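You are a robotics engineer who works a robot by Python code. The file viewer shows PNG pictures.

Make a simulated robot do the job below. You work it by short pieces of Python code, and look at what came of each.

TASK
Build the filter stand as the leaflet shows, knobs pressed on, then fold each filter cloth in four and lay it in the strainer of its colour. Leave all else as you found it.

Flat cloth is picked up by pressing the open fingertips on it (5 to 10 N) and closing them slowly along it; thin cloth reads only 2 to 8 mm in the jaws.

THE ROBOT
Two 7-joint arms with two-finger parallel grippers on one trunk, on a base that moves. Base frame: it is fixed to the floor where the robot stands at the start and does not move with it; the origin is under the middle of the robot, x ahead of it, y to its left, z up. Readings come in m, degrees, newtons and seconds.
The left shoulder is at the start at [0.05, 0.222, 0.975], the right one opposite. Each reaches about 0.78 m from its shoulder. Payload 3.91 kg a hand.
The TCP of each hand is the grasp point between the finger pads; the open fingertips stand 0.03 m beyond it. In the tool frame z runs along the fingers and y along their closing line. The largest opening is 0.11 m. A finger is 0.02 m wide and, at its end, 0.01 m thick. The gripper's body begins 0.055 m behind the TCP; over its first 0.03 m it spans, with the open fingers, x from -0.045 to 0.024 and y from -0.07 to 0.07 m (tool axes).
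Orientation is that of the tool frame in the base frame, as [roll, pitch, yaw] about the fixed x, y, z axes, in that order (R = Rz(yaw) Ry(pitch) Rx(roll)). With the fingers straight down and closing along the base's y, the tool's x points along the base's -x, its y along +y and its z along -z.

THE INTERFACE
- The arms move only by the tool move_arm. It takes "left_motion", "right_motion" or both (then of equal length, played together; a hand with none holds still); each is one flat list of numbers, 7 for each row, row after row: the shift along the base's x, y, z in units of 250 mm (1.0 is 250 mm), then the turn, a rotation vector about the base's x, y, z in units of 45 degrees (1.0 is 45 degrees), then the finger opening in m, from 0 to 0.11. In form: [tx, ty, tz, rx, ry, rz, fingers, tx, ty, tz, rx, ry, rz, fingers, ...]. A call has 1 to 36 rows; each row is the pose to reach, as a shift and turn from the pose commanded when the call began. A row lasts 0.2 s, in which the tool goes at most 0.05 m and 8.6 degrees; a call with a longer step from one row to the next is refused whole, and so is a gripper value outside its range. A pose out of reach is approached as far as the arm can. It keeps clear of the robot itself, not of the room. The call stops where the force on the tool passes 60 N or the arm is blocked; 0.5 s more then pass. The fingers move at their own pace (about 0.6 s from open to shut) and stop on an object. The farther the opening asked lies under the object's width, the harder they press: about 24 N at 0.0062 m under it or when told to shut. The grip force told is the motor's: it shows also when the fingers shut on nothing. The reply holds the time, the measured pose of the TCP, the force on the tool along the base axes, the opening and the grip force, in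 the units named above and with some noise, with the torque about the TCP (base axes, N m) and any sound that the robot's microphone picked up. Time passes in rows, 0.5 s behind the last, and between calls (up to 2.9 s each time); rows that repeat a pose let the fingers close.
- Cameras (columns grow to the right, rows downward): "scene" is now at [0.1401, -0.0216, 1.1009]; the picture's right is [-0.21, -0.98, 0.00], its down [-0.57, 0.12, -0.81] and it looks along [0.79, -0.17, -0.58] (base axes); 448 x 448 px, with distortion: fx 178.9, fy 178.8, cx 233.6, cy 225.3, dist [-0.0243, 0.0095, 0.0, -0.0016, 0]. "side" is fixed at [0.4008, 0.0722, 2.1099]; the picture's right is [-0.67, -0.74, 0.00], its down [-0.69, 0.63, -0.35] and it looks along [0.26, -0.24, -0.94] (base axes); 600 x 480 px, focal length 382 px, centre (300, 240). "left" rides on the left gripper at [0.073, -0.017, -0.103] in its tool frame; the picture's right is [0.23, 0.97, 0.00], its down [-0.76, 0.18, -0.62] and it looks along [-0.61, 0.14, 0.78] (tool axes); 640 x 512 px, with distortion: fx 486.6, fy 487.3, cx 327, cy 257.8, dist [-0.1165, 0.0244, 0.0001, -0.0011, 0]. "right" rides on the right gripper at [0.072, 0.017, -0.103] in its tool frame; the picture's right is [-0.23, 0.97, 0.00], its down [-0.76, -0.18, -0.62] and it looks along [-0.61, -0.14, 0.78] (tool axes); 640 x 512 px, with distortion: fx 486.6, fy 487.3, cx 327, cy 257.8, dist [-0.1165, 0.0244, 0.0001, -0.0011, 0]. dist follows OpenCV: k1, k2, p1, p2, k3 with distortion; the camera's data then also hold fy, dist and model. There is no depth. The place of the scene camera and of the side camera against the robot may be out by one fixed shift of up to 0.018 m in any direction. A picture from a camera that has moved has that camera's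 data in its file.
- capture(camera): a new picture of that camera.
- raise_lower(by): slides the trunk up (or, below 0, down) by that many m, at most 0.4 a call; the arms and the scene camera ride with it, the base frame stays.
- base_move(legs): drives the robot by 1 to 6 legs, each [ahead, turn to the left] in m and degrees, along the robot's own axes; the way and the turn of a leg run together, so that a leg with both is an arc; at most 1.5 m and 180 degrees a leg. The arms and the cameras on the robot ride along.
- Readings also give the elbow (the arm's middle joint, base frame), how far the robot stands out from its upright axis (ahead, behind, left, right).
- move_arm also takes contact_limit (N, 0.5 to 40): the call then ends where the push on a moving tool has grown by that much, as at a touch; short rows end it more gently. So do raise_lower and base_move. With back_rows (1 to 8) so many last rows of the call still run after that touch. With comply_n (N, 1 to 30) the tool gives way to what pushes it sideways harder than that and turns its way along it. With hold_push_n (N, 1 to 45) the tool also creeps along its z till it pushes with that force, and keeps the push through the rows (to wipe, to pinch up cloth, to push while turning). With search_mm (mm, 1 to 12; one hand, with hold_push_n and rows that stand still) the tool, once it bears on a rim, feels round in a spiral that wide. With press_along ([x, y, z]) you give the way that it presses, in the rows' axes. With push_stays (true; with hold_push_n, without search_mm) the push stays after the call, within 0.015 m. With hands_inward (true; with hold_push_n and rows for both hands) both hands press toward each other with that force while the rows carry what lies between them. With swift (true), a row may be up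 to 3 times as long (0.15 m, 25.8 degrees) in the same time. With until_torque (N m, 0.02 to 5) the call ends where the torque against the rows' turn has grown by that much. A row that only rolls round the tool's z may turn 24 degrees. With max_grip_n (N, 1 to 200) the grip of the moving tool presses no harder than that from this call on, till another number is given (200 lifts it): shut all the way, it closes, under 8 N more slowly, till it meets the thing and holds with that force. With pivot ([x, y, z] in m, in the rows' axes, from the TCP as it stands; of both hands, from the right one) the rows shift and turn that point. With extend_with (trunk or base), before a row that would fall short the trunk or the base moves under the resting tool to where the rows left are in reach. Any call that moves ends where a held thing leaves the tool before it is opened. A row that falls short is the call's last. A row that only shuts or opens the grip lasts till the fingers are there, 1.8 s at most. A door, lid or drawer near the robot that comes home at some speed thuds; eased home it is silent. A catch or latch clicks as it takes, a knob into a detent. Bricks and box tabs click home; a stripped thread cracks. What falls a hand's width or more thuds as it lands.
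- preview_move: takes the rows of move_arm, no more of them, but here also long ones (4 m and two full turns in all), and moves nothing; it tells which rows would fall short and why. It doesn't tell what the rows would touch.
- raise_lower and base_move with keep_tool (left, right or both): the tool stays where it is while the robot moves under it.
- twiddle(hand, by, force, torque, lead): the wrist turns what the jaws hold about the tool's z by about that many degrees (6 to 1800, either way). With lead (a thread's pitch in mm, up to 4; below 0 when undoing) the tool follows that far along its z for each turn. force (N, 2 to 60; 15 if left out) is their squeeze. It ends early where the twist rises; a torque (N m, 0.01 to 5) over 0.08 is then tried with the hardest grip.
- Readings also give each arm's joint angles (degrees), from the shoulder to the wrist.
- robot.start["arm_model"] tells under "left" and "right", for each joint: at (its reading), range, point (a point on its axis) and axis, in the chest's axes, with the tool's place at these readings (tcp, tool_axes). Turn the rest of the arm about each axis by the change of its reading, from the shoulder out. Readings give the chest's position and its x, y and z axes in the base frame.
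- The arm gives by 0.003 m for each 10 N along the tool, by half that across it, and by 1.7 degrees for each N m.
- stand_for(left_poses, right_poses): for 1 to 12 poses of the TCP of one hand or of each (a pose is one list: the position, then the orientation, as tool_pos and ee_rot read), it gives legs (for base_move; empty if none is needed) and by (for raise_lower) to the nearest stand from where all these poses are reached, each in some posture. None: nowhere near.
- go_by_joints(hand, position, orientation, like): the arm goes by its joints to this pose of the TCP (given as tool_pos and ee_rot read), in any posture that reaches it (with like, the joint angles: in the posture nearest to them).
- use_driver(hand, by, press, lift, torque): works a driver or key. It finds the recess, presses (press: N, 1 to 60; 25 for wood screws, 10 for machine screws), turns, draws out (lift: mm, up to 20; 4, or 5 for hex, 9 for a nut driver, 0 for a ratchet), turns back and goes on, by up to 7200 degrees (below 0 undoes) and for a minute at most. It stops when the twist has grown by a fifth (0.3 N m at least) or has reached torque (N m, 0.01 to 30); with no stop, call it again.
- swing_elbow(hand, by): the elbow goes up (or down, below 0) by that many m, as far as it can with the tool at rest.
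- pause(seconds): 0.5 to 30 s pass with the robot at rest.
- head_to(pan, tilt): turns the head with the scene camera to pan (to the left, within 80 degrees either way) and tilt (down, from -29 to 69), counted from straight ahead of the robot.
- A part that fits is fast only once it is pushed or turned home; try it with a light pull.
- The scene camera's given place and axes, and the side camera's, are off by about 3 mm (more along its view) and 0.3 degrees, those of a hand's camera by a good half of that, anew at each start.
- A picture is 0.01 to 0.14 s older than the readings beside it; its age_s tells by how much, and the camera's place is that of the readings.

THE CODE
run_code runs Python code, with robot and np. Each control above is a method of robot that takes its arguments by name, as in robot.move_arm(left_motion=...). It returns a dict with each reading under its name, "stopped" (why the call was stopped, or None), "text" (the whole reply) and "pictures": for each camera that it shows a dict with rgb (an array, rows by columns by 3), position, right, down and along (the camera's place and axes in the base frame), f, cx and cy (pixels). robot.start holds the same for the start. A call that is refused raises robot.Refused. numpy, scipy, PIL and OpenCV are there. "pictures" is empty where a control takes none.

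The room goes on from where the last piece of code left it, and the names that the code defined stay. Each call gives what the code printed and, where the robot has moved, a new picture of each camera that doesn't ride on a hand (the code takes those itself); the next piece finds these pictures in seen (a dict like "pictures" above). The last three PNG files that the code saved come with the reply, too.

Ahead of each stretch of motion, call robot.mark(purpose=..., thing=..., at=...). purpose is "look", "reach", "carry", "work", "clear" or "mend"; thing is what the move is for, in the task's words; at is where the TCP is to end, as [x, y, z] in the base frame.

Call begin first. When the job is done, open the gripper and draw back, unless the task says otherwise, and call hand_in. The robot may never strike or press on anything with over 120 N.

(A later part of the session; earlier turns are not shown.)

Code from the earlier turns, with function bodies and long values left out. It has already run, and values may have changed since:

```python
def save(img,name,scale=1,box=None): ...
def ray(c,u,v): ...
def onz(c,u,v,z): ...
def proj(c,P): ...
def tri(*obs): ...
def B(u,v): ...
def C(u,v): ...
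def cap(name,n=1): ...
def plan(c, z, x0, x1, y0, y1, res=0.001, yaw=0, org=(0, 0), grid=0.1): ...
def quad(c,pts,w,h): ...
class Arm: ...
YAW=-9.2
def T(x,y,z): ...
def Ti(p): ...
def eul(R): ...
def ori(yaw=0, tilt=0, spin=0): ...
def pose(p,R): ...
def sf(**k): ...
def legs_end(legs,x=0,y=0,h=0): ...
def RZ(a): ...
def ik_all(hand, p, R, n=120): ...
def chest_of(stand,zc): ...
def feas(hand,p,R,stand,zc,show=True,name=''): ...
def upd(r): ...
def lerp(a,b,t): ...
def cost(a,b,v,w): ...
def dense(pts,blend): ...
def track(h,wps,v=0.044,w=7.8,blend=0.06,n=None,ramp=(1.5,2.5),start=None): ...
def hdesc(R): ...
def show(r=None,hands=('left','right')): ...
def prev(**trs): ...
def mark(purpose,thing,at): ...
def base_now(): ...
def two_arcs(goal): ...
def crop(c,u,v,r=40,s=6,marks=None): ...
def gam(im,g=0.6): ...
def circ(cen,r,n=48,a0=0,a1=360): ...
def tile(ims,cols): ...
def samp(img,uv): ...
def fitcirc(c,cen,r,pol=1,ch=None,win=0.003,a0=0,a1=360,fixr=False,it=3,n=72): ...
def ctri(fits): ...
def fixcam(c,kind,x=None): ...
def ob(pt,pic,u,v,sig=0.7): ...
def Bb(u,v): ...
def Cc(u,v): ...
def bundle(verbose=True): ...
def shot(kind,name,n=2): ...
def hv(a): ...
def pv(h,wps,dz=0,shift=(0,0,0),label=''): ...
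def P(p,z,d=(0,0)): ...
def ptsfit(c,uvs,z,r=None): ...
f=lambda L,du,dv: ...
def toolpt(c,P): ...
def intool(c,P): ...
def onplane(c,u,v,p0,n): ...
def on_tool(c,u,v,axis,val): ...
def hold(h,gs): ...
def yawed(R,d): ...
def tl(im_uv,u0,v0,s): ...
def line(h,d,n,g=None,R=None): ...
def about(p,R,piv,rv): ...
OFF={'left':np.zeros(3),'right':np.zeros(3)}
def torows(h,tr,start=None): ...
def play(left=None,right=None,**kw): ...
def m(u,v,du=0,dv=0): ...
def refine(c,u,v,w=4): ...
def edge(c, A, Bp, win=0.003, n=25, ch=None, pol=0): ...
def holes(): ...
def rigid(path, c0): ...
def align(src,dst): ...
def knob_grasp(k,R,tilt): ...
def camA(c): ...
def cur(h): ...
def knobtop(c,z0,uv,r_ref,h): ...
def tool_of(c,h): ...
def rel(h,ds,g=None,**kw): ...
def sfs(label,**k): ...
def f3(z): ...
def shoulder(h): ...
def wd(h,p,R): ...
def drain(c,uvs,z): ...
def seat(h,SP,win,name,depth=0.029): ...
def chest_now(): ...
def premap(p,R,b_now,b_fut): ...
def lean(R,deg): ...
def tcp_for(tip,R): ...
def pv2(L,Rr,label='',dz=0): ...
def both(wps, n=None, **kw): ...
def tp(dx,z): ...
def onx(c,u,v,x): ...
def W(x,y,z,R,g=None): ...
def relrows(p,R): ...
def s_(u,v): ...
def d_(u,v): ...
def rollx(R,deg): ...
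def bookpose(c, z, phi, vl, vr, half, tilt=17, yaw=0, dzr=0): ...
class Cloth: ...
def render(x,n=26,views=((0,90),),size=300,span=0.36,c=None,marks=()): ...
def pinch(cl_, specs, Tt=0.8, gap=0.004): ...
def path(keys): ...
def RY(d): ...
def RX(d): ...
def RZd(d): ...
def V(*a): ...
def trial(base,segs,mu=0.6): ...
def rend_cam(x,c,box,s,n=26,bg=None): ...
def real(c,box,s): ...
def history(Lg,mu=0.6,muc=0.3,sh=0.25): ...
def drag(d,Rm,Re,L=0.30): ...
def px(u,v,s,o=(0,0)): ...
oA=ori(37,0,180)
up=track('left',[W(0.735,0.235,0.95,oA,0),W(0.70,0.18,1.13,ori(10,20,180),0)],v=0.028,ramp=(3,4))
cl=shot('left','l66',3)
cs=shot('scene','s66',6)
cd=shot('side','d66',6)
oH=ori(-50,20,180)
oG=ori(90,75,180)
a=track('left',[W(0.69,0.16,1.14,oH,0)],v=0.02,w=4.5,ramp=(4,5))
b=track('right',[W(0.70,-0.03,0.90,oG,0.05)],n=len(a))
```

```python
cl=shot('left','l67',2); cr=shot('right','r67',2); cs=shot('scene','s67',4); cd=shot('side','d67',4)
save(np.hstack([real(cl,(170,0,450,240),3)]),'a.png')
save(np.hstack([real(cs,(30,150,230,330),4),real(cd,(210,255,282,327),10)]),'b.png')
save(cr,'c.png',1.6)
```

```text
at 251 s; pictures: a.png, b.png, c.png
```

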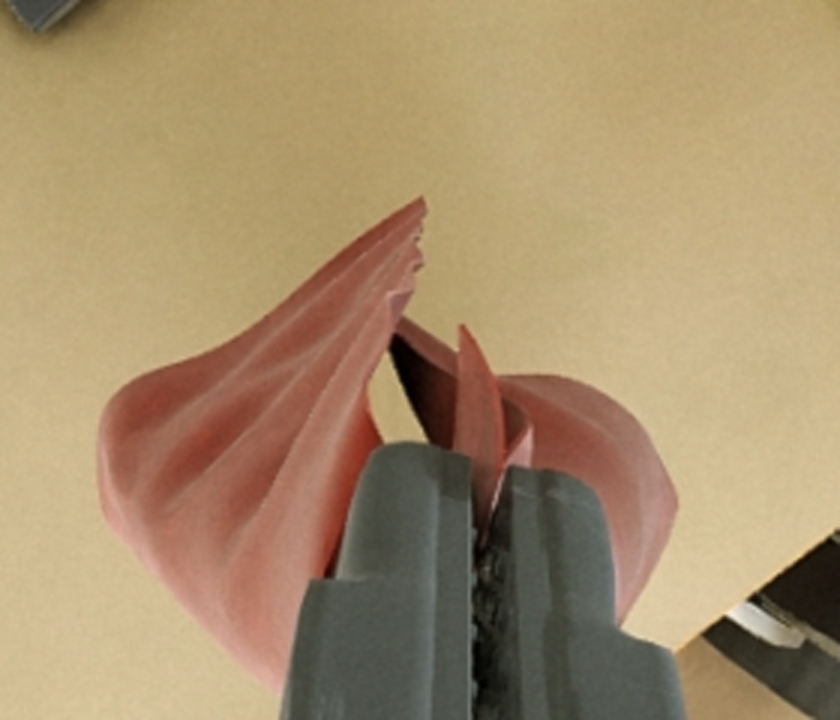

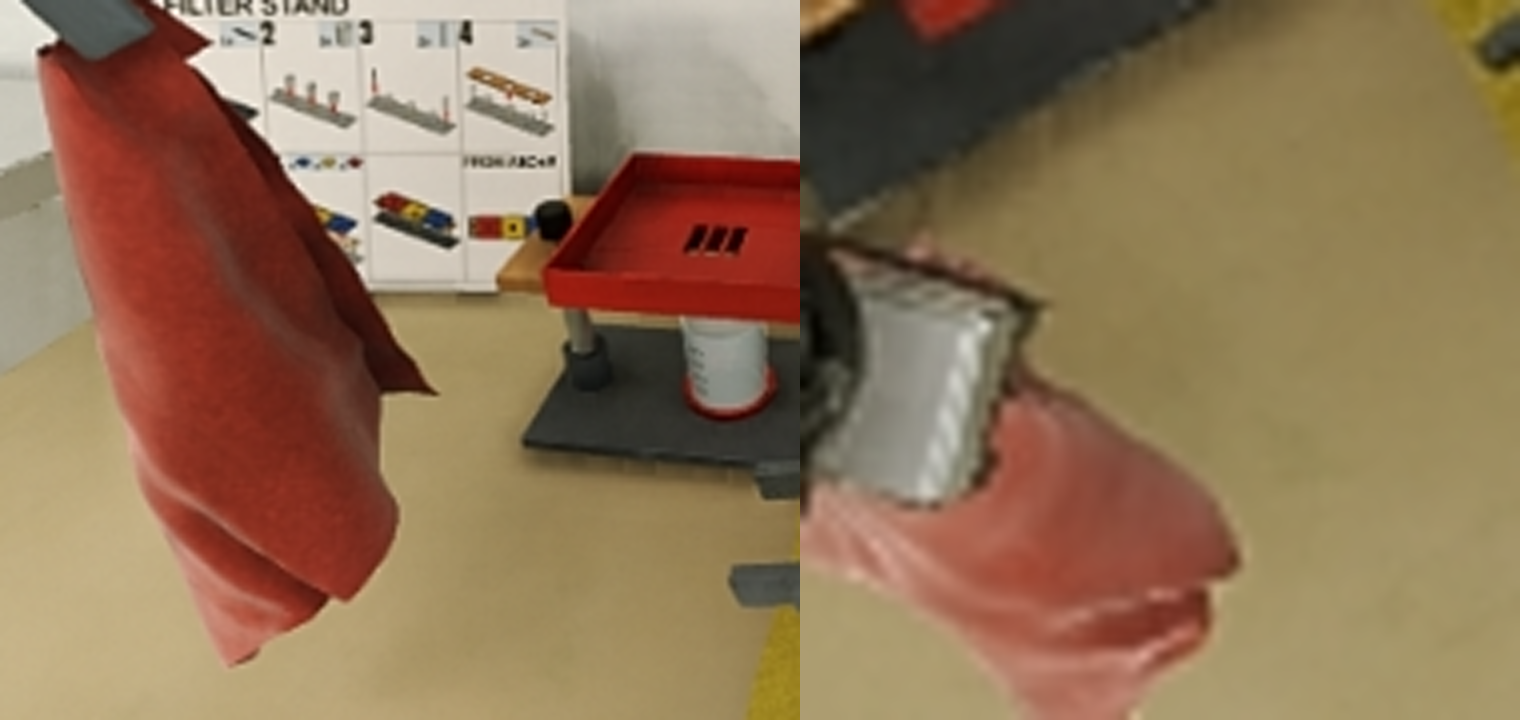

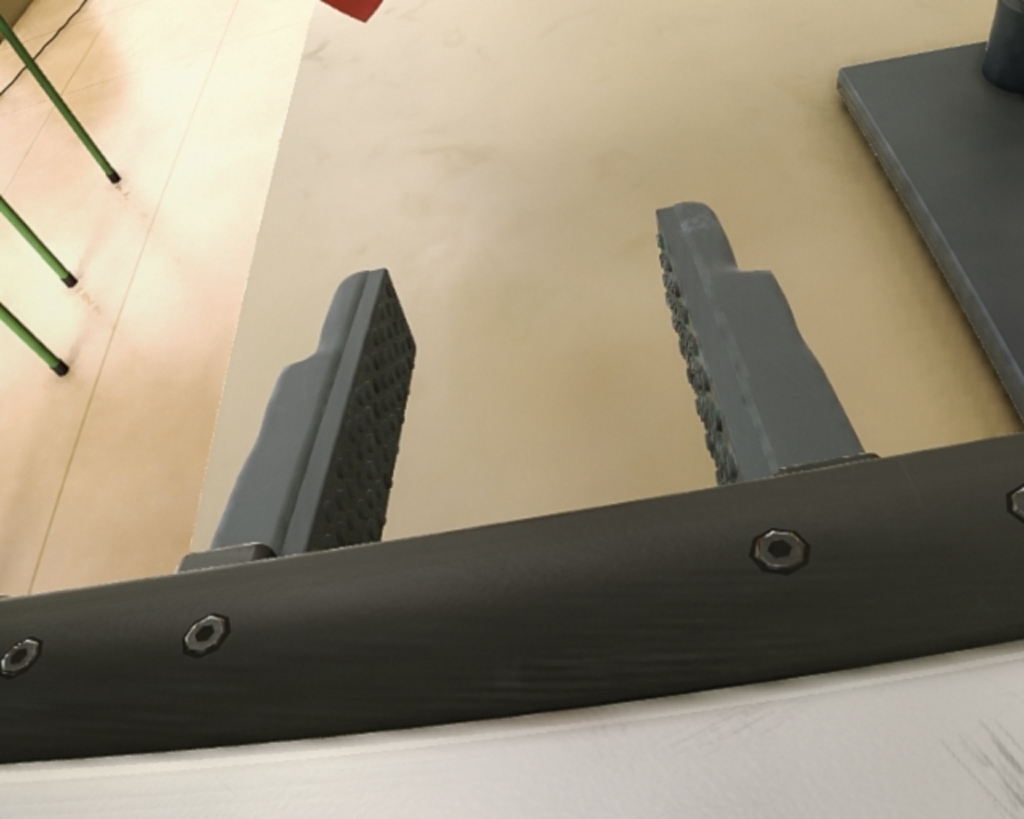

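```python
Bq=tri((cs,*px(438,394,4,(30,150))),(cl,*px(424,197,3,(170,0))));print('B',Ti(Bq[0]).round(4),Bq[1].round(4))
print('from tip',np.linalg.norm(Bq[0]-T(0.69,0.16,1.14)))
z=Bq[0][2]
for nm,(u,v) in (('D touch',(395,320)),('flap',(300,290)),('flap2',(220,350))): print(nm,Ti(onz(cl,*px(u,v,3,(170,0)),z-0.01)).round(3))
Cq=tri((cs,*px(228,666,4,(30,150))),(cr,*px(366,22,1.6)));print('C?',Ti(Cq[0]).round(4),Cq[1].round(4))
cl2=shot('left','l68',1); cs2=shot('scene','s68',4)
save(np.hstack([real(cl2,(170,0,450,240),3),real(cs2,(30,150,230,330),4)]),'a.png')
```

```text
B [0.7234 0.1284 0.9554] [0.0018 0.0018]
from tip 0.19026802096481782
D touch [0.705 0.151 0.945]
flap [0.724 0.163 0.945]
flap2 [0.725 0.186 0.945]
C? [0.6295 0.2204 0.8467] [0.0009 0.0009]
at 251 s; pictures: a.png
```

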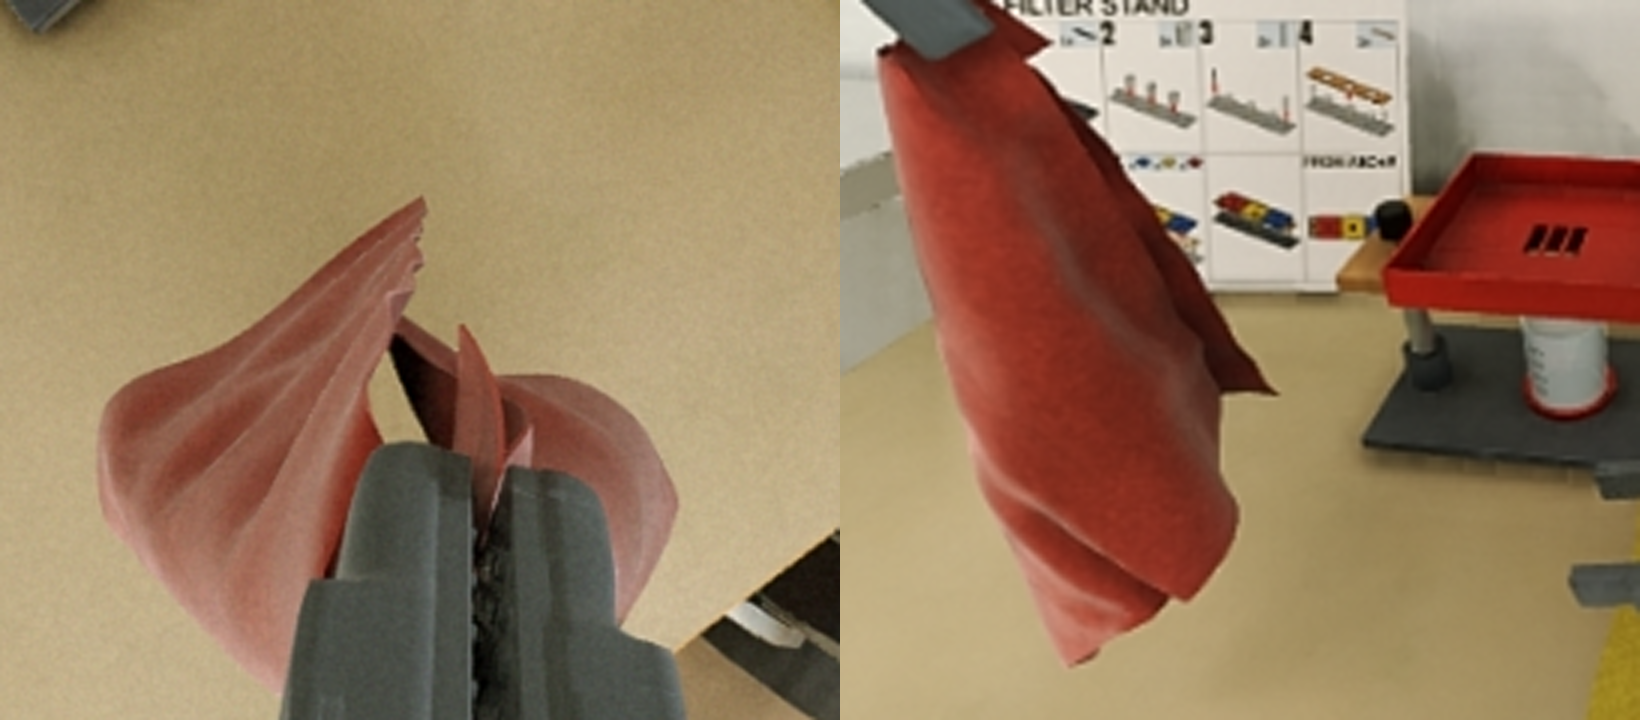

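```python
oG=ori(90,80,180)
b=track('right',[W(0.724,0.105,0.969,oG,0.026)],v=0.035)
prev(right=b)
mark('mend','red filter cloth',b[-1][0])
play(right=b)
cr=shot('right','r69',2); cl=shot('left','l69',2); cs=shot('scene','s69',4)
save(np.hstack([cr['rgb'],cl['rgb']]),'a.png',1.2); save(real(cs,(80,180,230,300),6),'b.png')
```

```text
PREVIEW {'right': 7} every row is in reach
  > right joints allow a turn about the tool's z of: [360.0, -160.0]
t=252.5 right T [0.7234 0.076  0.9751] z[-0.002  0.985 -0.174] y[ 1.     0.002 -0.001] F [ 1.5 -1.1  2.2] M [-0.44 -0.09 -0.07] w 0.0268 gf 0.1 
     q [100.1, 38.3, -115.4, 120.8, -48.4, -14.3, -41.8] el [ 0.753 -0.382  1.11 ]
at 252 s; pictures: scene, side, a.png, b.png
```

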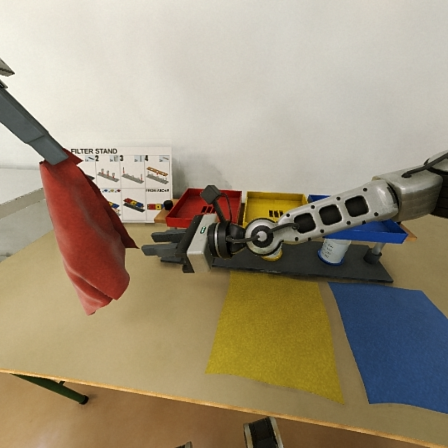

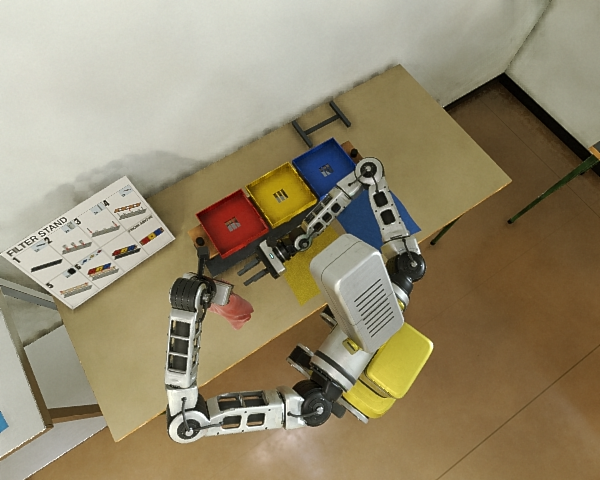

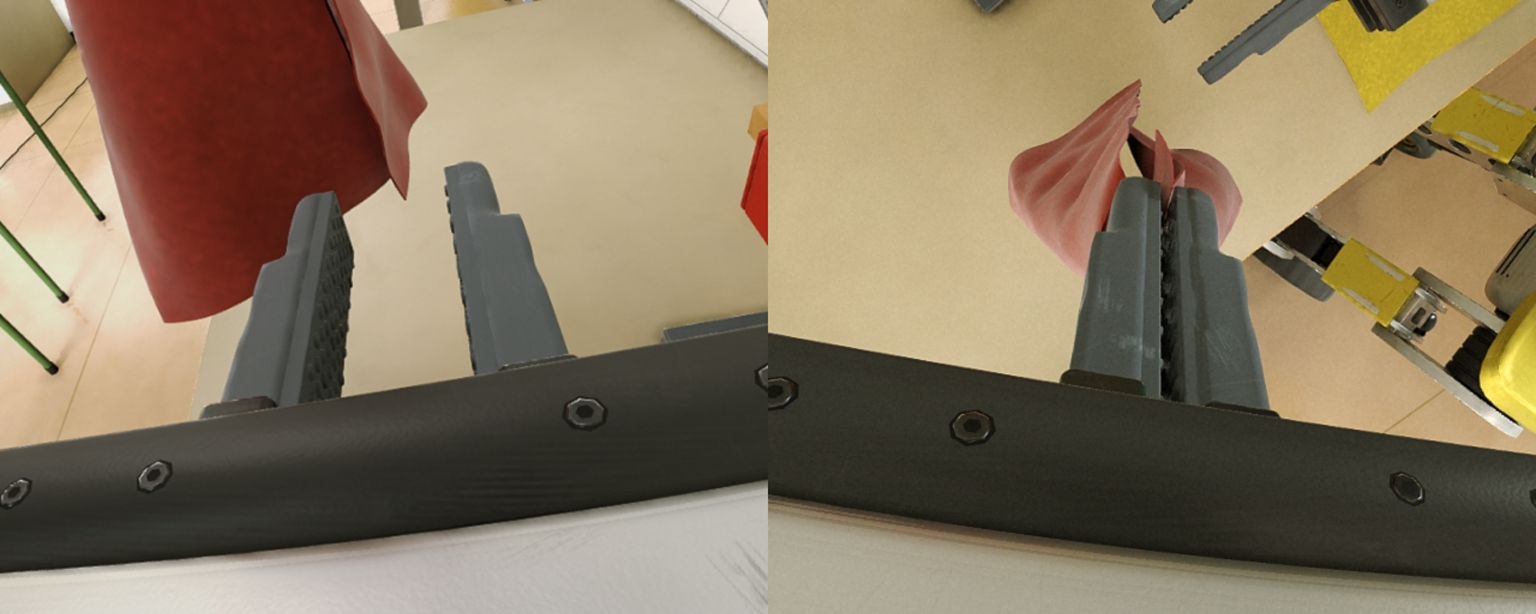

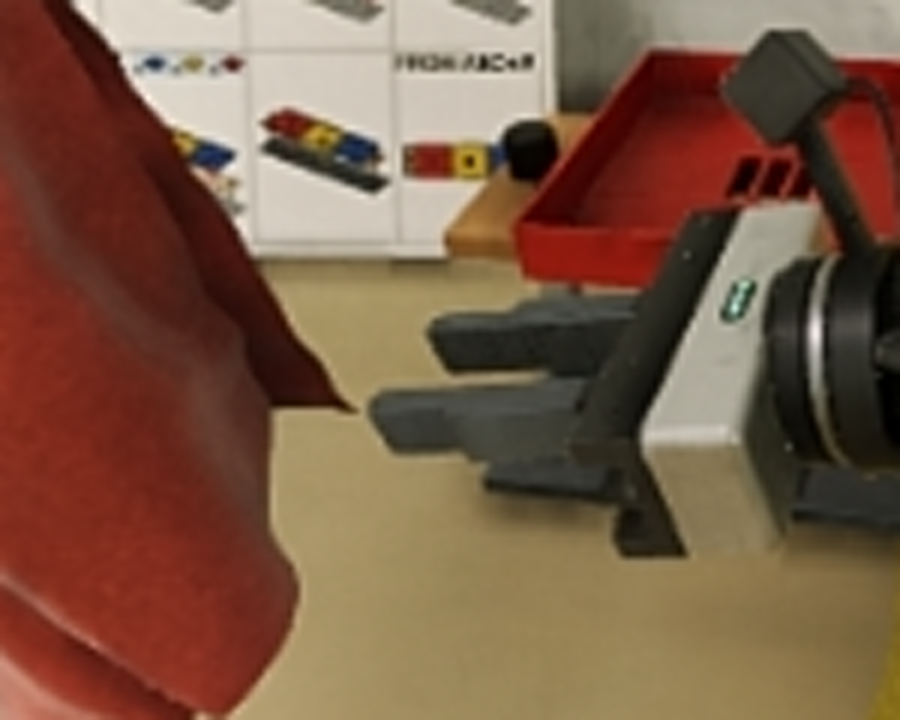

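```python
Bq=tri((cs,*px(357,411,6,(80,180))),(cl,*px(1140-768,79,1.2)),(cr,*px(406,199,1.2)));print('B',Ti(Bq[0]).round(4),Bq[1].round(4))
Bt=Ti(Bq[0])
b=track('right',[W(Bt[0]+0.001,Bt[1]+0.022,Bt[2]+0.011,oG,0.02)],n=5)
b+=[(b[-1][0],oG,0.013),(b[-1][0],oG,0),(b[-1][0],oG,0)]
mark('mend','red filter cloth',b[-1][0])
play(right=b,max_grip_n=10)
cr=shot('right','r70',2); cl=shot('left','l70',2); cs=shot('scene','s70',4)
save(np.hstack([cr['rgb'],cl['rgb']]),'a.png',1.2); save(real(cs,(80,180,230,300),6),'b.png')
```

```text
B [0.724  0.1293 0.955 ] [0.0018 0.002  0.0005]
  > right joints allow a turn about the tool's z of: [360.0, -170.0]
t=255.2 right T [0.7246 0.1217 0.9712] z[-0.002  0.985 -0.172] y[ 1.     0.002 -0.   ] F [ 2.6 -1.2  1.7] M [-0.35 -0.11  0.05] w 0.0018 gf 24.0 
     q [99.7, 28.6, -115.1, 113.6, -44.7, -16.7, -42.1] el [ 0.762 -0.332  1.112]
at 255 s; pictures: scene, side, a.png, b.png
```

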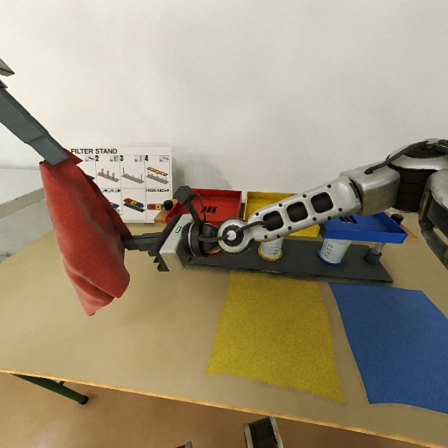

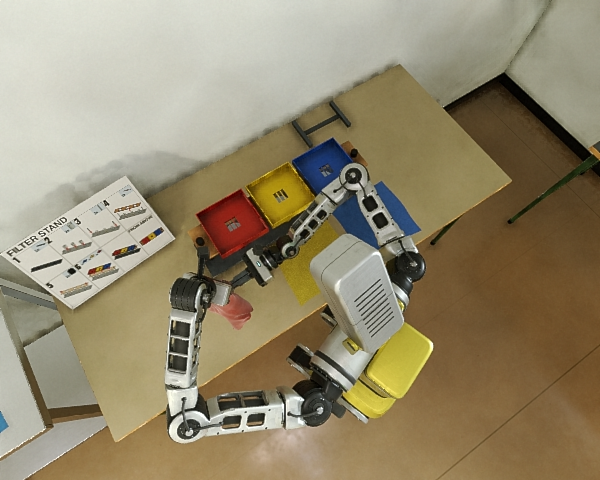

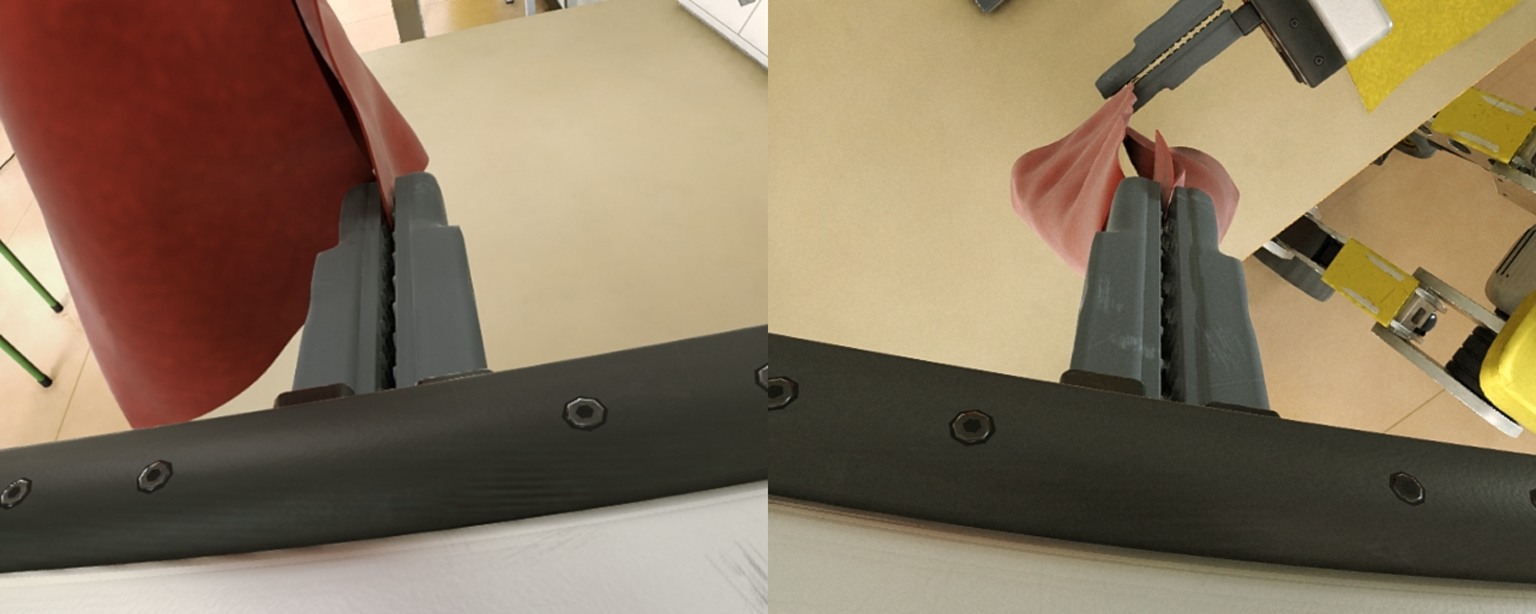

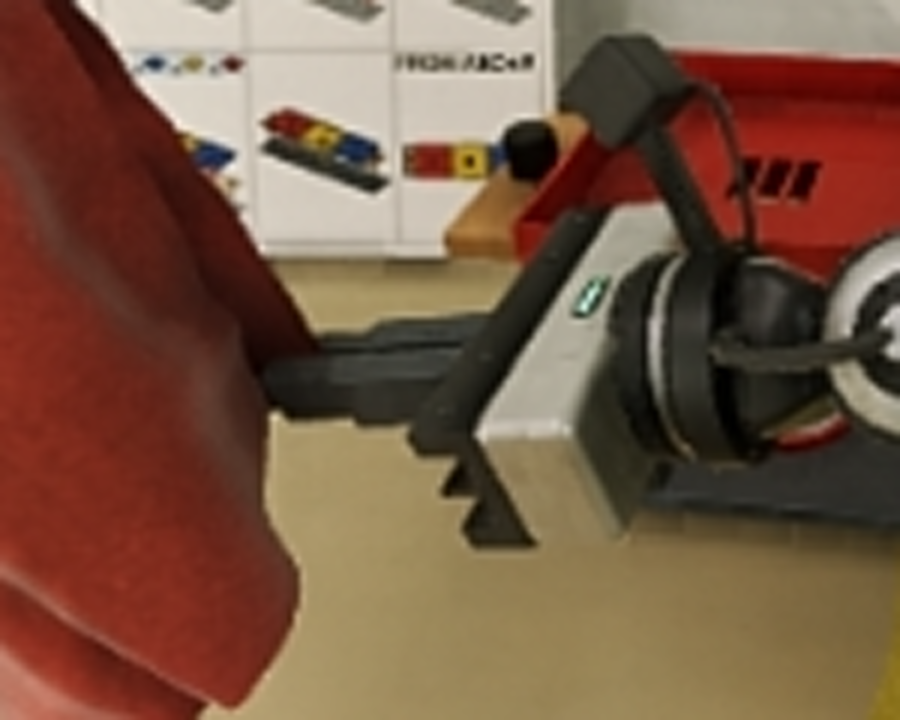

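```python
def tipof(h):
    p,R=cur(h);return Ti(p+0.03*R[:,2])
tl,tr_=tipof('left'),tipof('right');print(tl,tr_,np.linalg.norm(tl-tr_))
N=28;a=[];b=[]
pl,Rl0=cur('left');pr_,Rr0=cur('right')
mid0=(tl+tr_)/2;mid1=V(0.72,0.14,1.07);d0=tl-tr_;L0=np.linalg.norm(d0);u0=d0/L0;u1=V(0,1,0)
for k in range(1,N+1):
    s=k/N;s=0.5*s+0.5*s*s*(3-2*s) if True else s
    ang=np.arccos(u0@u1);u=(np.sin((1-s)*ang)*u0+np.sin(s*ang)*u1)/np.sin(ang);Ld=L0+(0.203-L0)*max(0,(s-0.6)/0.4)
    mid=mid0+(mid1-mid0)*s
    Rl=lean(ori(-50+140*s,20*(1-s)-5*s,180),15*s); Rr=lean(ori(90,80-65*s,180),15*s)
    a.append(W(*(mid+u*Ld/2),Rl,0));b.append(W(*(mid-u*Ld/2),Rr,0))
prev(left=a,right=b)
```

```text
[0.6902 0.1595 1.1391] [0.7245 0.1512 0.966 ] 0.17663805960109175
PREVIEW {'left': 28, 'right': 28} every row is in reach
at 255 s; pictures: scene, side
```

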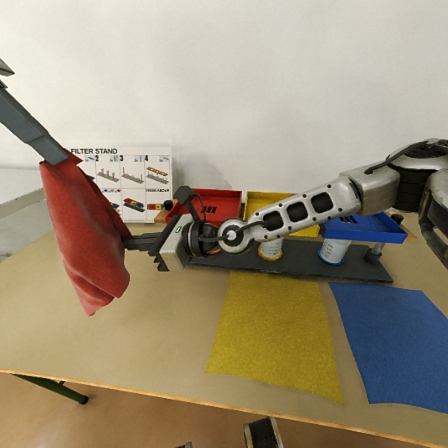

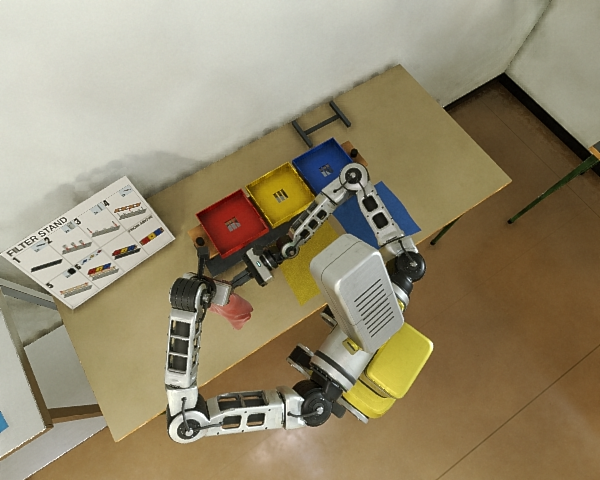

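```python
N=30;a=[];b=[]
for k in range(1,N+1):
    s=k/N;s=0.6*s+0.4*s*s*(3-2*s)
    u=(np.sin((1-s)*ang)*u0+np.sin(s*ang)*u1)/np.sin(ang);Ld=L0+(0.198-L0)*max(0,(s-0.6)/0.4)
    mid=mid0+(mid1-mid0)*s
    Rl=lean(rollx(ori(-50-145*s,20*(1-s),180),-8*s),15*s); Rr=lean(ori(90,80-65*s,180),15*s)
    a.append(W(*(mid+u*Ld/2),Rl,0));b.append(W(*(mid-u*Ld/2),Rr,0))
prev(left=a,right=b)
RlE=rollx(ori(-195,0,180),-8);RrE=ori(90,15,180)
def two(x,z,l,half=0.10,yc=0.14,g=0): return W(x,yc+half,z,lean(RlE,l),g),W(x,yc-half,z,lean(RrE,l),g)
seq=[two(0.79,1.04,20),two(0.78,1.0,20),two(0.68,0.89,20),two(0.575,0.795,20)]
pv2(a[2::3]+[q[0] for q in seq],b[2::3]+[q[1] for q in seq])
```

```text
PREVIEW {'left': 30, 'right': 30} every row is in reach
 every row is in reach
at 255 s; pictures: scene, side
```

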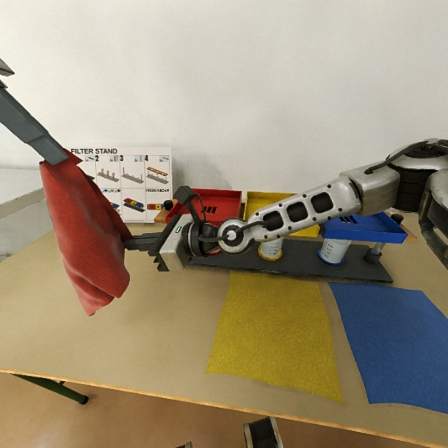

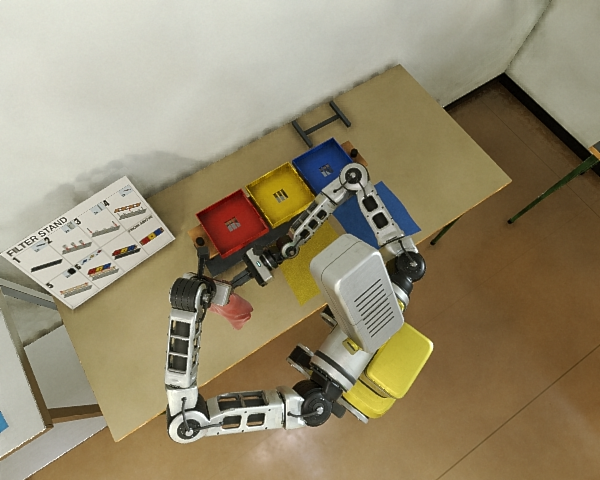

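```python
mark('mend','red filter cloth',b[-1][0])
play(left=a,right=b)
cr=shot('right','r71',1); cl=shot('left','l71',1); cs=shot('scene','s71',2); cd=shot('side','d71',2)
save(np.hstack([cl['rgb'],cr['rgb']]),'a.png'); save(np.hstack([real(cs,(20,140,240,350),3.5),real(cd,(180,235,300,340),7)]),'b.png')
```

```text
> left joints allow a turn about the tool's z of: [0.0, -350.0]
  > right joints allow a turn about the tool's z of: [200.0, -180.0]
t=261.8 left T [0.7122 0.2431 1.0996] z[ 0.254 -0.132 -0.958] y[ 0.284  0.957 -0.057] F [-0.5 -1.6  1.4] M [0.28 0.04 0.08] w 0.0022 gf 9.8 
     q [114.5, 50.1, -83.5, 94.9, -71.8, 96.6, -165.7] el [0.43  0.386 1.162]
t=261.8 right T [0.7124 0.0335 1.0974] z[ 0.255  0.262 -0.931] y[ 0.965 -0.005  0.263] F [ 1.9 -0.7  0.7] M [0.03 0.22 0.01] w 0.0018 gf 9.7 
     q [159.2, 8.1, -128.0, 102.7, -35.4, 53.5, -10.1] el [ 0.587 -0.286  1.348]
at 262 s; pictures: scene, side, a.png, b.png
```

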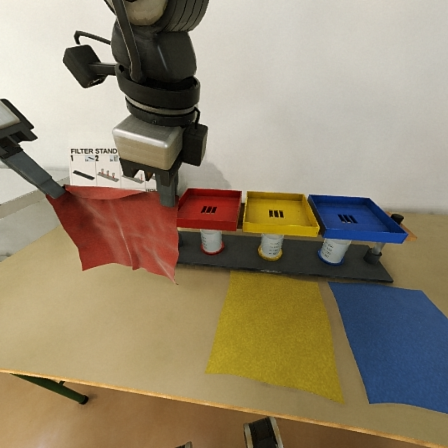

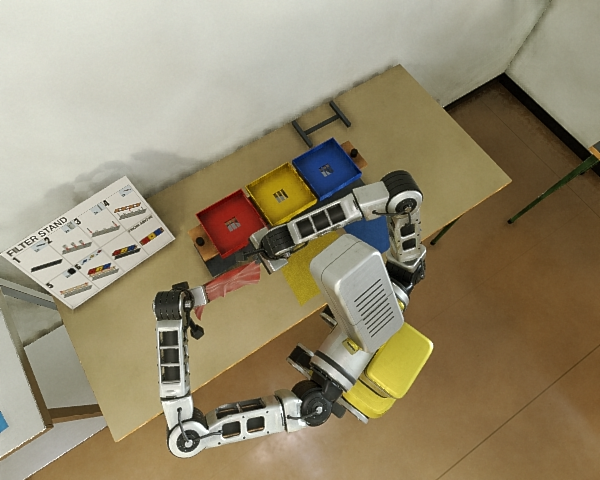

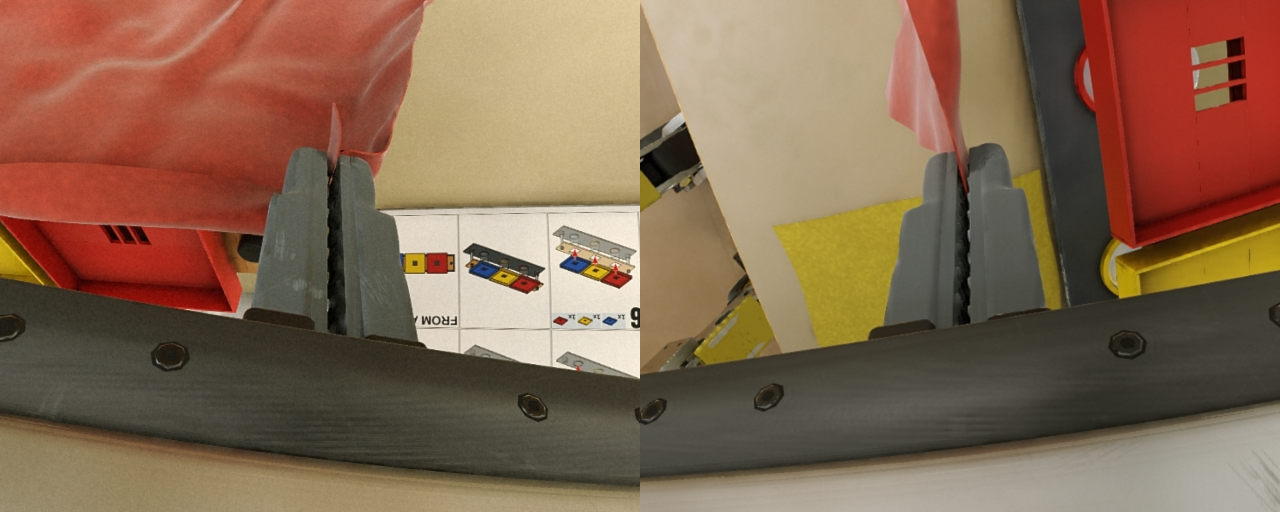

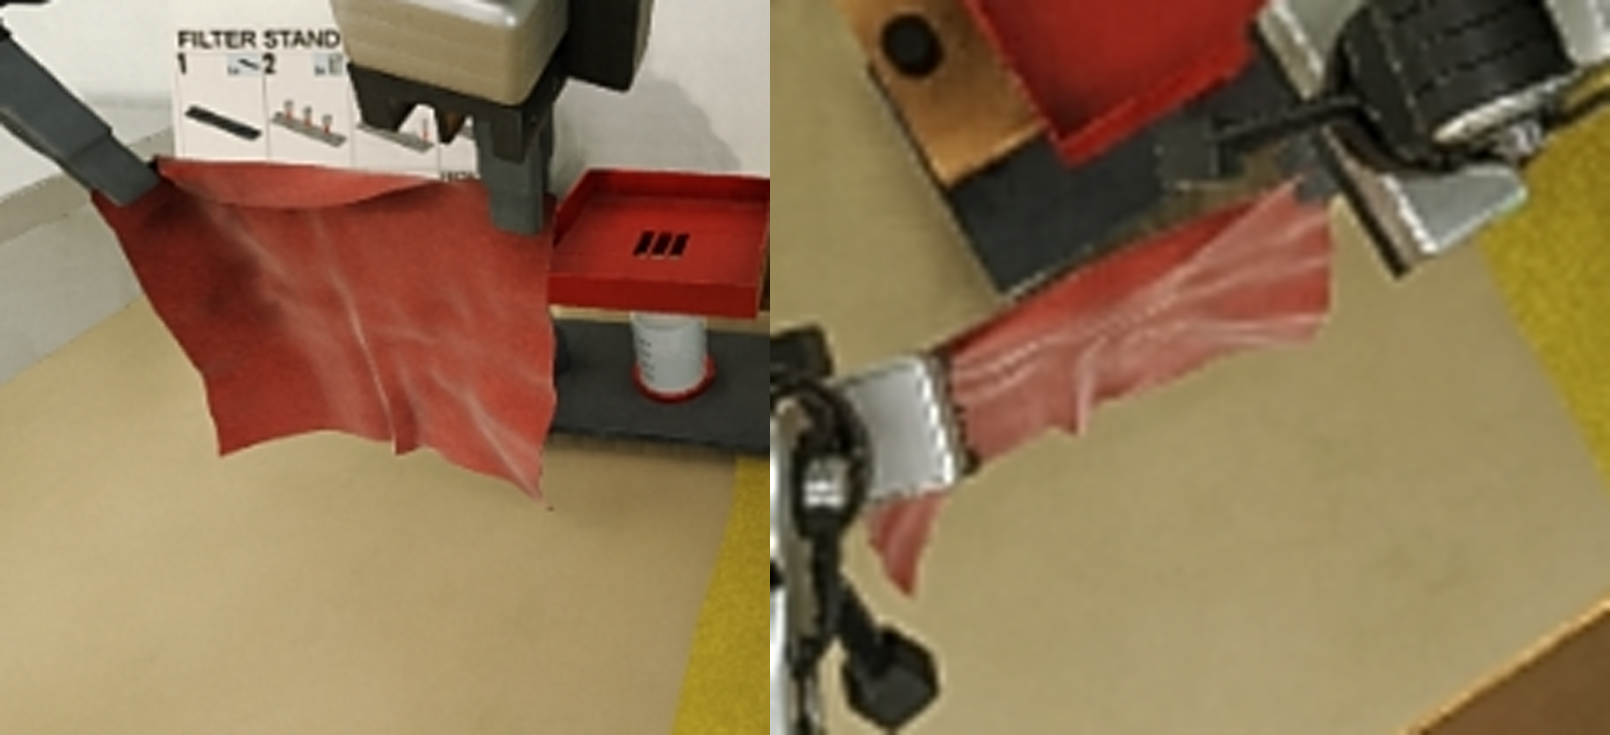

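```python
for yawL in (-195,-185,-175):
  RlE=rollx(ori(yawL,0,180),-8)
  for l0 in (10,-5,-20):
    seq=[two(0.65,1.06,(15+l0)/2,0.106),two(0.59,1.03,l0,0.106),two(0.60,0.98,l0,0.106),two(0.70,0.875,(l0+15)/2,0.106),two(0.795,0.793,15,0.106)]
    pv2([q[0] for q in seq],[q[1] for q in seq],f'{yawL} {l0}')
```

```text
-195 10 every row is in reach
-195 -5 every row is in reach
-195 -20 every row is in reach
-185 10 every row is in reach
-185 -5 every row is in reach
-185 -20 every row is in reach
-175 10 every row is in reach
-175 -5 every row is in reach
-175 -20 every row is in reach
at 262 s; pictures: scene, side
```

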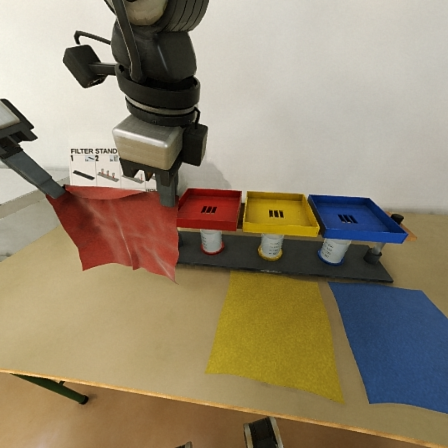

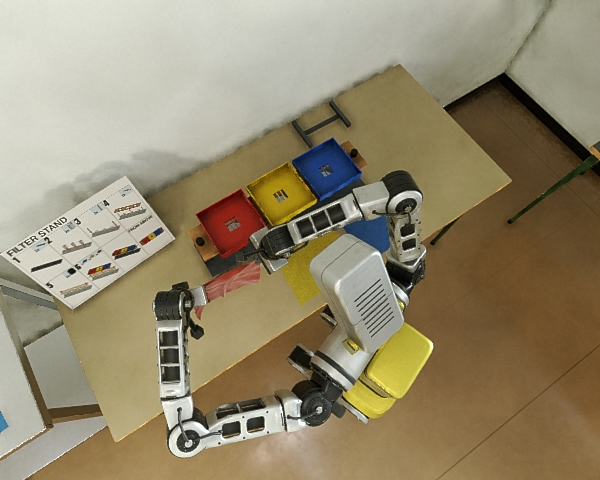

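```python
RlE=rollx(ori(-190,0,180),-8)
seq=[two(0.65,1.06,8,0.106),two(0.585,1.02,0,0.106),two(0.595,0.975,0,0.106),two(0.70,0.865,10,0.106),two(0.765,0.805,18,0.106),two(0.783,0.794,20,0.106)]
a=track('left',[q[0] for q in seq],v=0.024,blend=0.03);b=track('right',[q[1] for q in seq],v=0.024,blend=0.03,n=len(a))
print(len(a),max(abs(np.linalg.norm(x[0]+0.03*x[1][:,2]-y[0]-0.03*y[1][:,2])) for x,y in zip(a,b)));prev(left=a,right=b)
mark('mend','red filter cloth',b[-1][0])
play(left=a,right=b)
cr=shot('right','r72',2); cl=shot('left','l72',2); cs=shot('scene','s72',3); cd=shot('side','d72',3)
save(np.hstack([cl['rgb'],cr['rgb']]),'a.png')
save(np.hstack([plan(c,0.782,0.52,0.87,-0.04,0.33,0.0006,yaw=YAW,grid=0.05) for c in (cs,cd)]),'b.png')
```

```text
21 0.2120000683335335
PREVIEW {'left': 21, 'right': 21} every row is in reach
  > left joints allow a turn about the tool's z of: [10.0, -340.0]
  > right joints allow a turn about the tool's z of: [190.0, -210.0]
t=266.9 left T [0.7722 0.2488 0.8222] z[ 0.346 -0.149 -0.927] y[ 0.21   0.975 -0.078] F [-0.9 -4.1  1.5] M [ 0.08  0.04 -0.04] w 0.0031 gf 10.0 
     q [85.1, 49.9, -97.5, 96.1, -96.4, 57.2, -162.7] el [0.448 0.392 1.054]
t=266.9 right T [0.7731 0.0275 0.8212] z[ 0.323  0.267 -0.908] y[0.942 0.003 0.336] F [1.5 2.9 0.8] M [0.04 0.06 0.05] w 0.0018 gf 9.2 
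     q [124.6, -3.1, -145.9, 108.1, -103.6, 25.2, 42.5] el [ 0.698 -0.191  1.229]
at 267 s; pictures: scene, side, a.png, b.png
```

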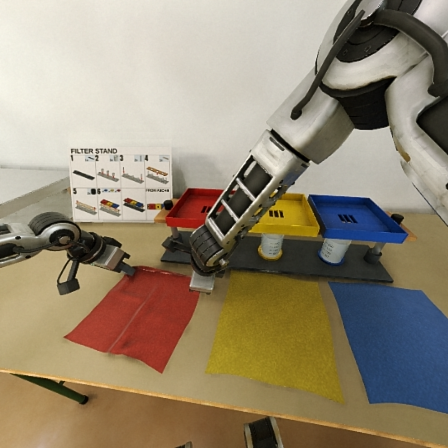

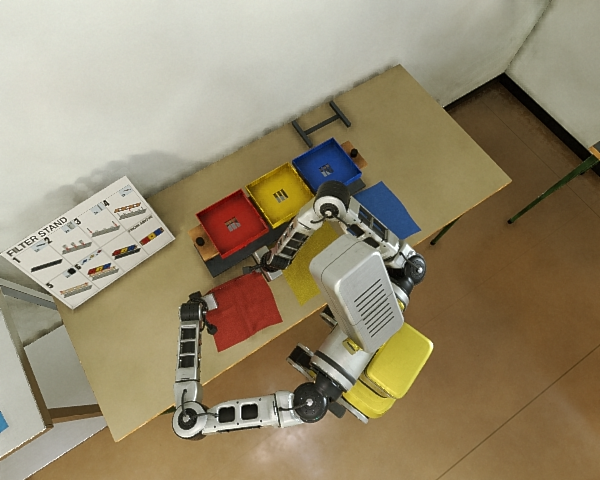

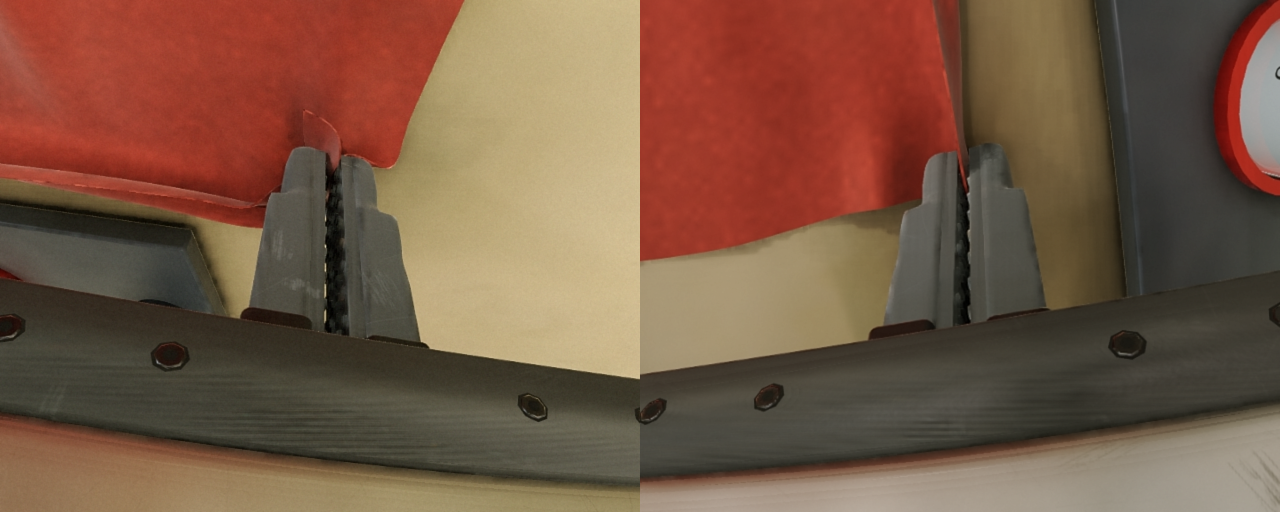

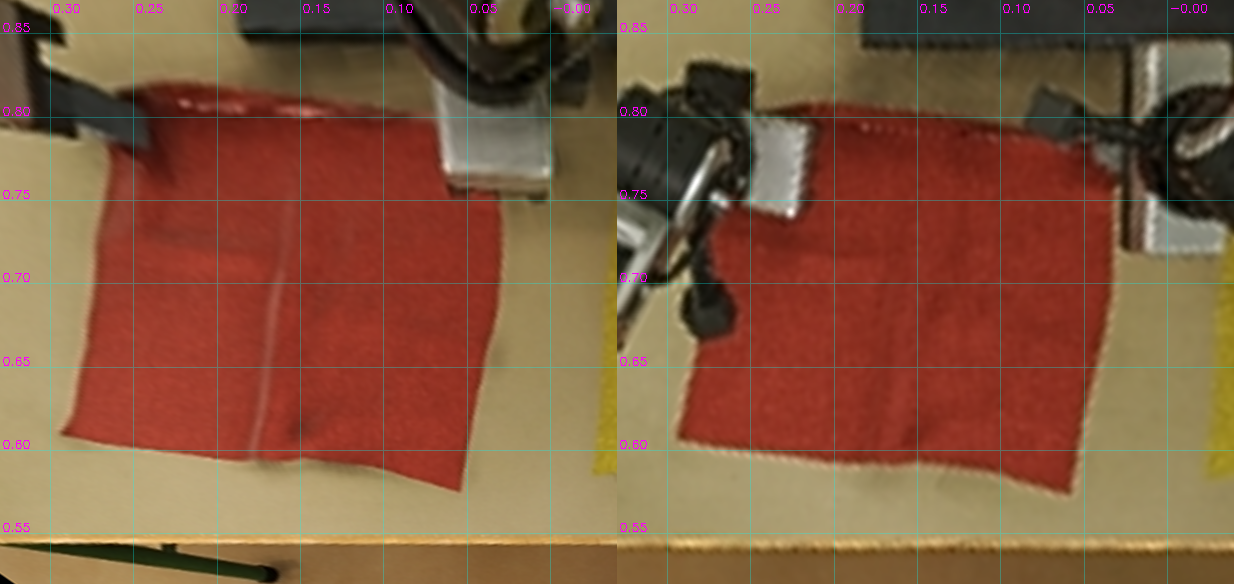

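```python
def book(c,z,phi,vl,vr,half,tilt=17,yaw=0,g=0,dzr=0):
    out=[]
    for sg,v in ((1,vl),(-1,vr)):
        R=yawed(lean(ori(-90*sg,tilt,180),-v),sg*phi+yaw)
        tip=T(c[0],c[1],z+(dzr if sg<0 else 0))+RZ(np.radians(yaw))@T(0,sg*half,0)
        out.append((tcp_for(tip,R),R,g))
    return out
def halfof(phi,h0=0.065,r=0.014): f=np.radians(phi);return (h0-r*f)*np.cos(f)+r*np.sin(f)
def seqprev(seq,label=''): pv2([q[0] for q in seq],[q[1] for q in seq],label)
for vv in (35,42,50):
  for r_ in (0.012,0.02):
    seq=[book((0.71,0.16),0.86,0,0,0,0.065,yaw=-7),book((0.71,0.16),0.78,0,0,0,0.065,yaw=-7),book((0.71,0.13),0.95,0,0,0,0.065)]
    for phi in (20,40,60,75,90):
        v=vv*min(1,phi/60);seq.append(book((0.71+0.1*phi/90,0.13-0.1*phi/90),0.95+0.13*phi/90,phi,v,v,halfof(phi,r=r_)))
    seq+=[book((0.90,-0.04),1.07,90,vv,vv,r_),book((0.90,0.07),0.96,90,vv,vv,r_)]
    seqprev(seq,f'{vv} {r_}')
```

```text
35 0.012 every row is in reach
35 0.02 every row is in reach
42 0.012 every row is in reach
42 0.02 every row is in reach
50 0.012 every row is in reach
50 0.02 every row is in reach
at 267 s; pictures: scene, side
```

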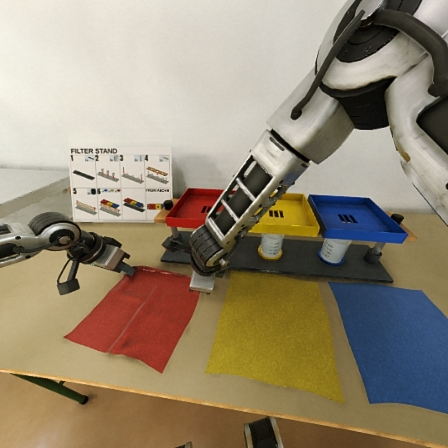

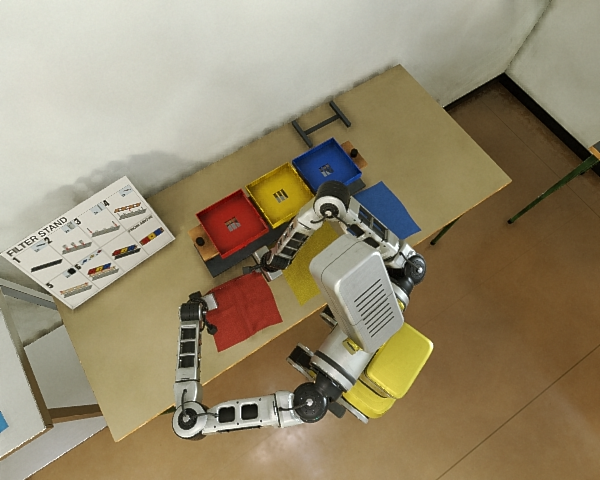

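```python
for vv in (0,15,25,30):
    r_=0.012
    seq=[book((0.71,0.16),0.86,0,0,0,0.065,yaw=-7),book((0.71,0.13),0.95,0,0,0,0.065)]
    for phi in (20,40,60,75,90):
        v=vv*min(1,phi/60);seq.append(book((0.71+0.1*phi/90,0.13-0.1*phi/90),0.95+0.13*phi/90,phi,v,v,halfof(phi,r=r_)))
    seqprev(seq,f'{vv} {r_}')
for tl_ in (0,8,12):
    seqprev([book((0.71,0.16),0.86,0,0,0,0.065,tilt=tl_,yaw=-7)],f'tilt {tl_}')
```

```text
0 0.012 left hand would fall short: row 7 (row 7: the arm would meet the other arm; short by 0.035 m and 13.0 degrees; another posture of the arm reaches the last pose; with extend_with the robot looks for a place from which the rows are in reach)
right hand would fall short: row 7 (row 7: the arm would meet the other arm; short by 0.02 m and 11.0 degrees; another posture of the arm reaches the last pose; with extend_with the robot looks for a place from which the rows are in reach)
15 0.012 every row is in reach
25 0.012 every row is in reach
30 0.012 every row is in reach
tilt 0 every row is in reach
tilt 8 every row is in reach
tilt 12 every row is in reach
at 267 s; pictures: scene, side
```

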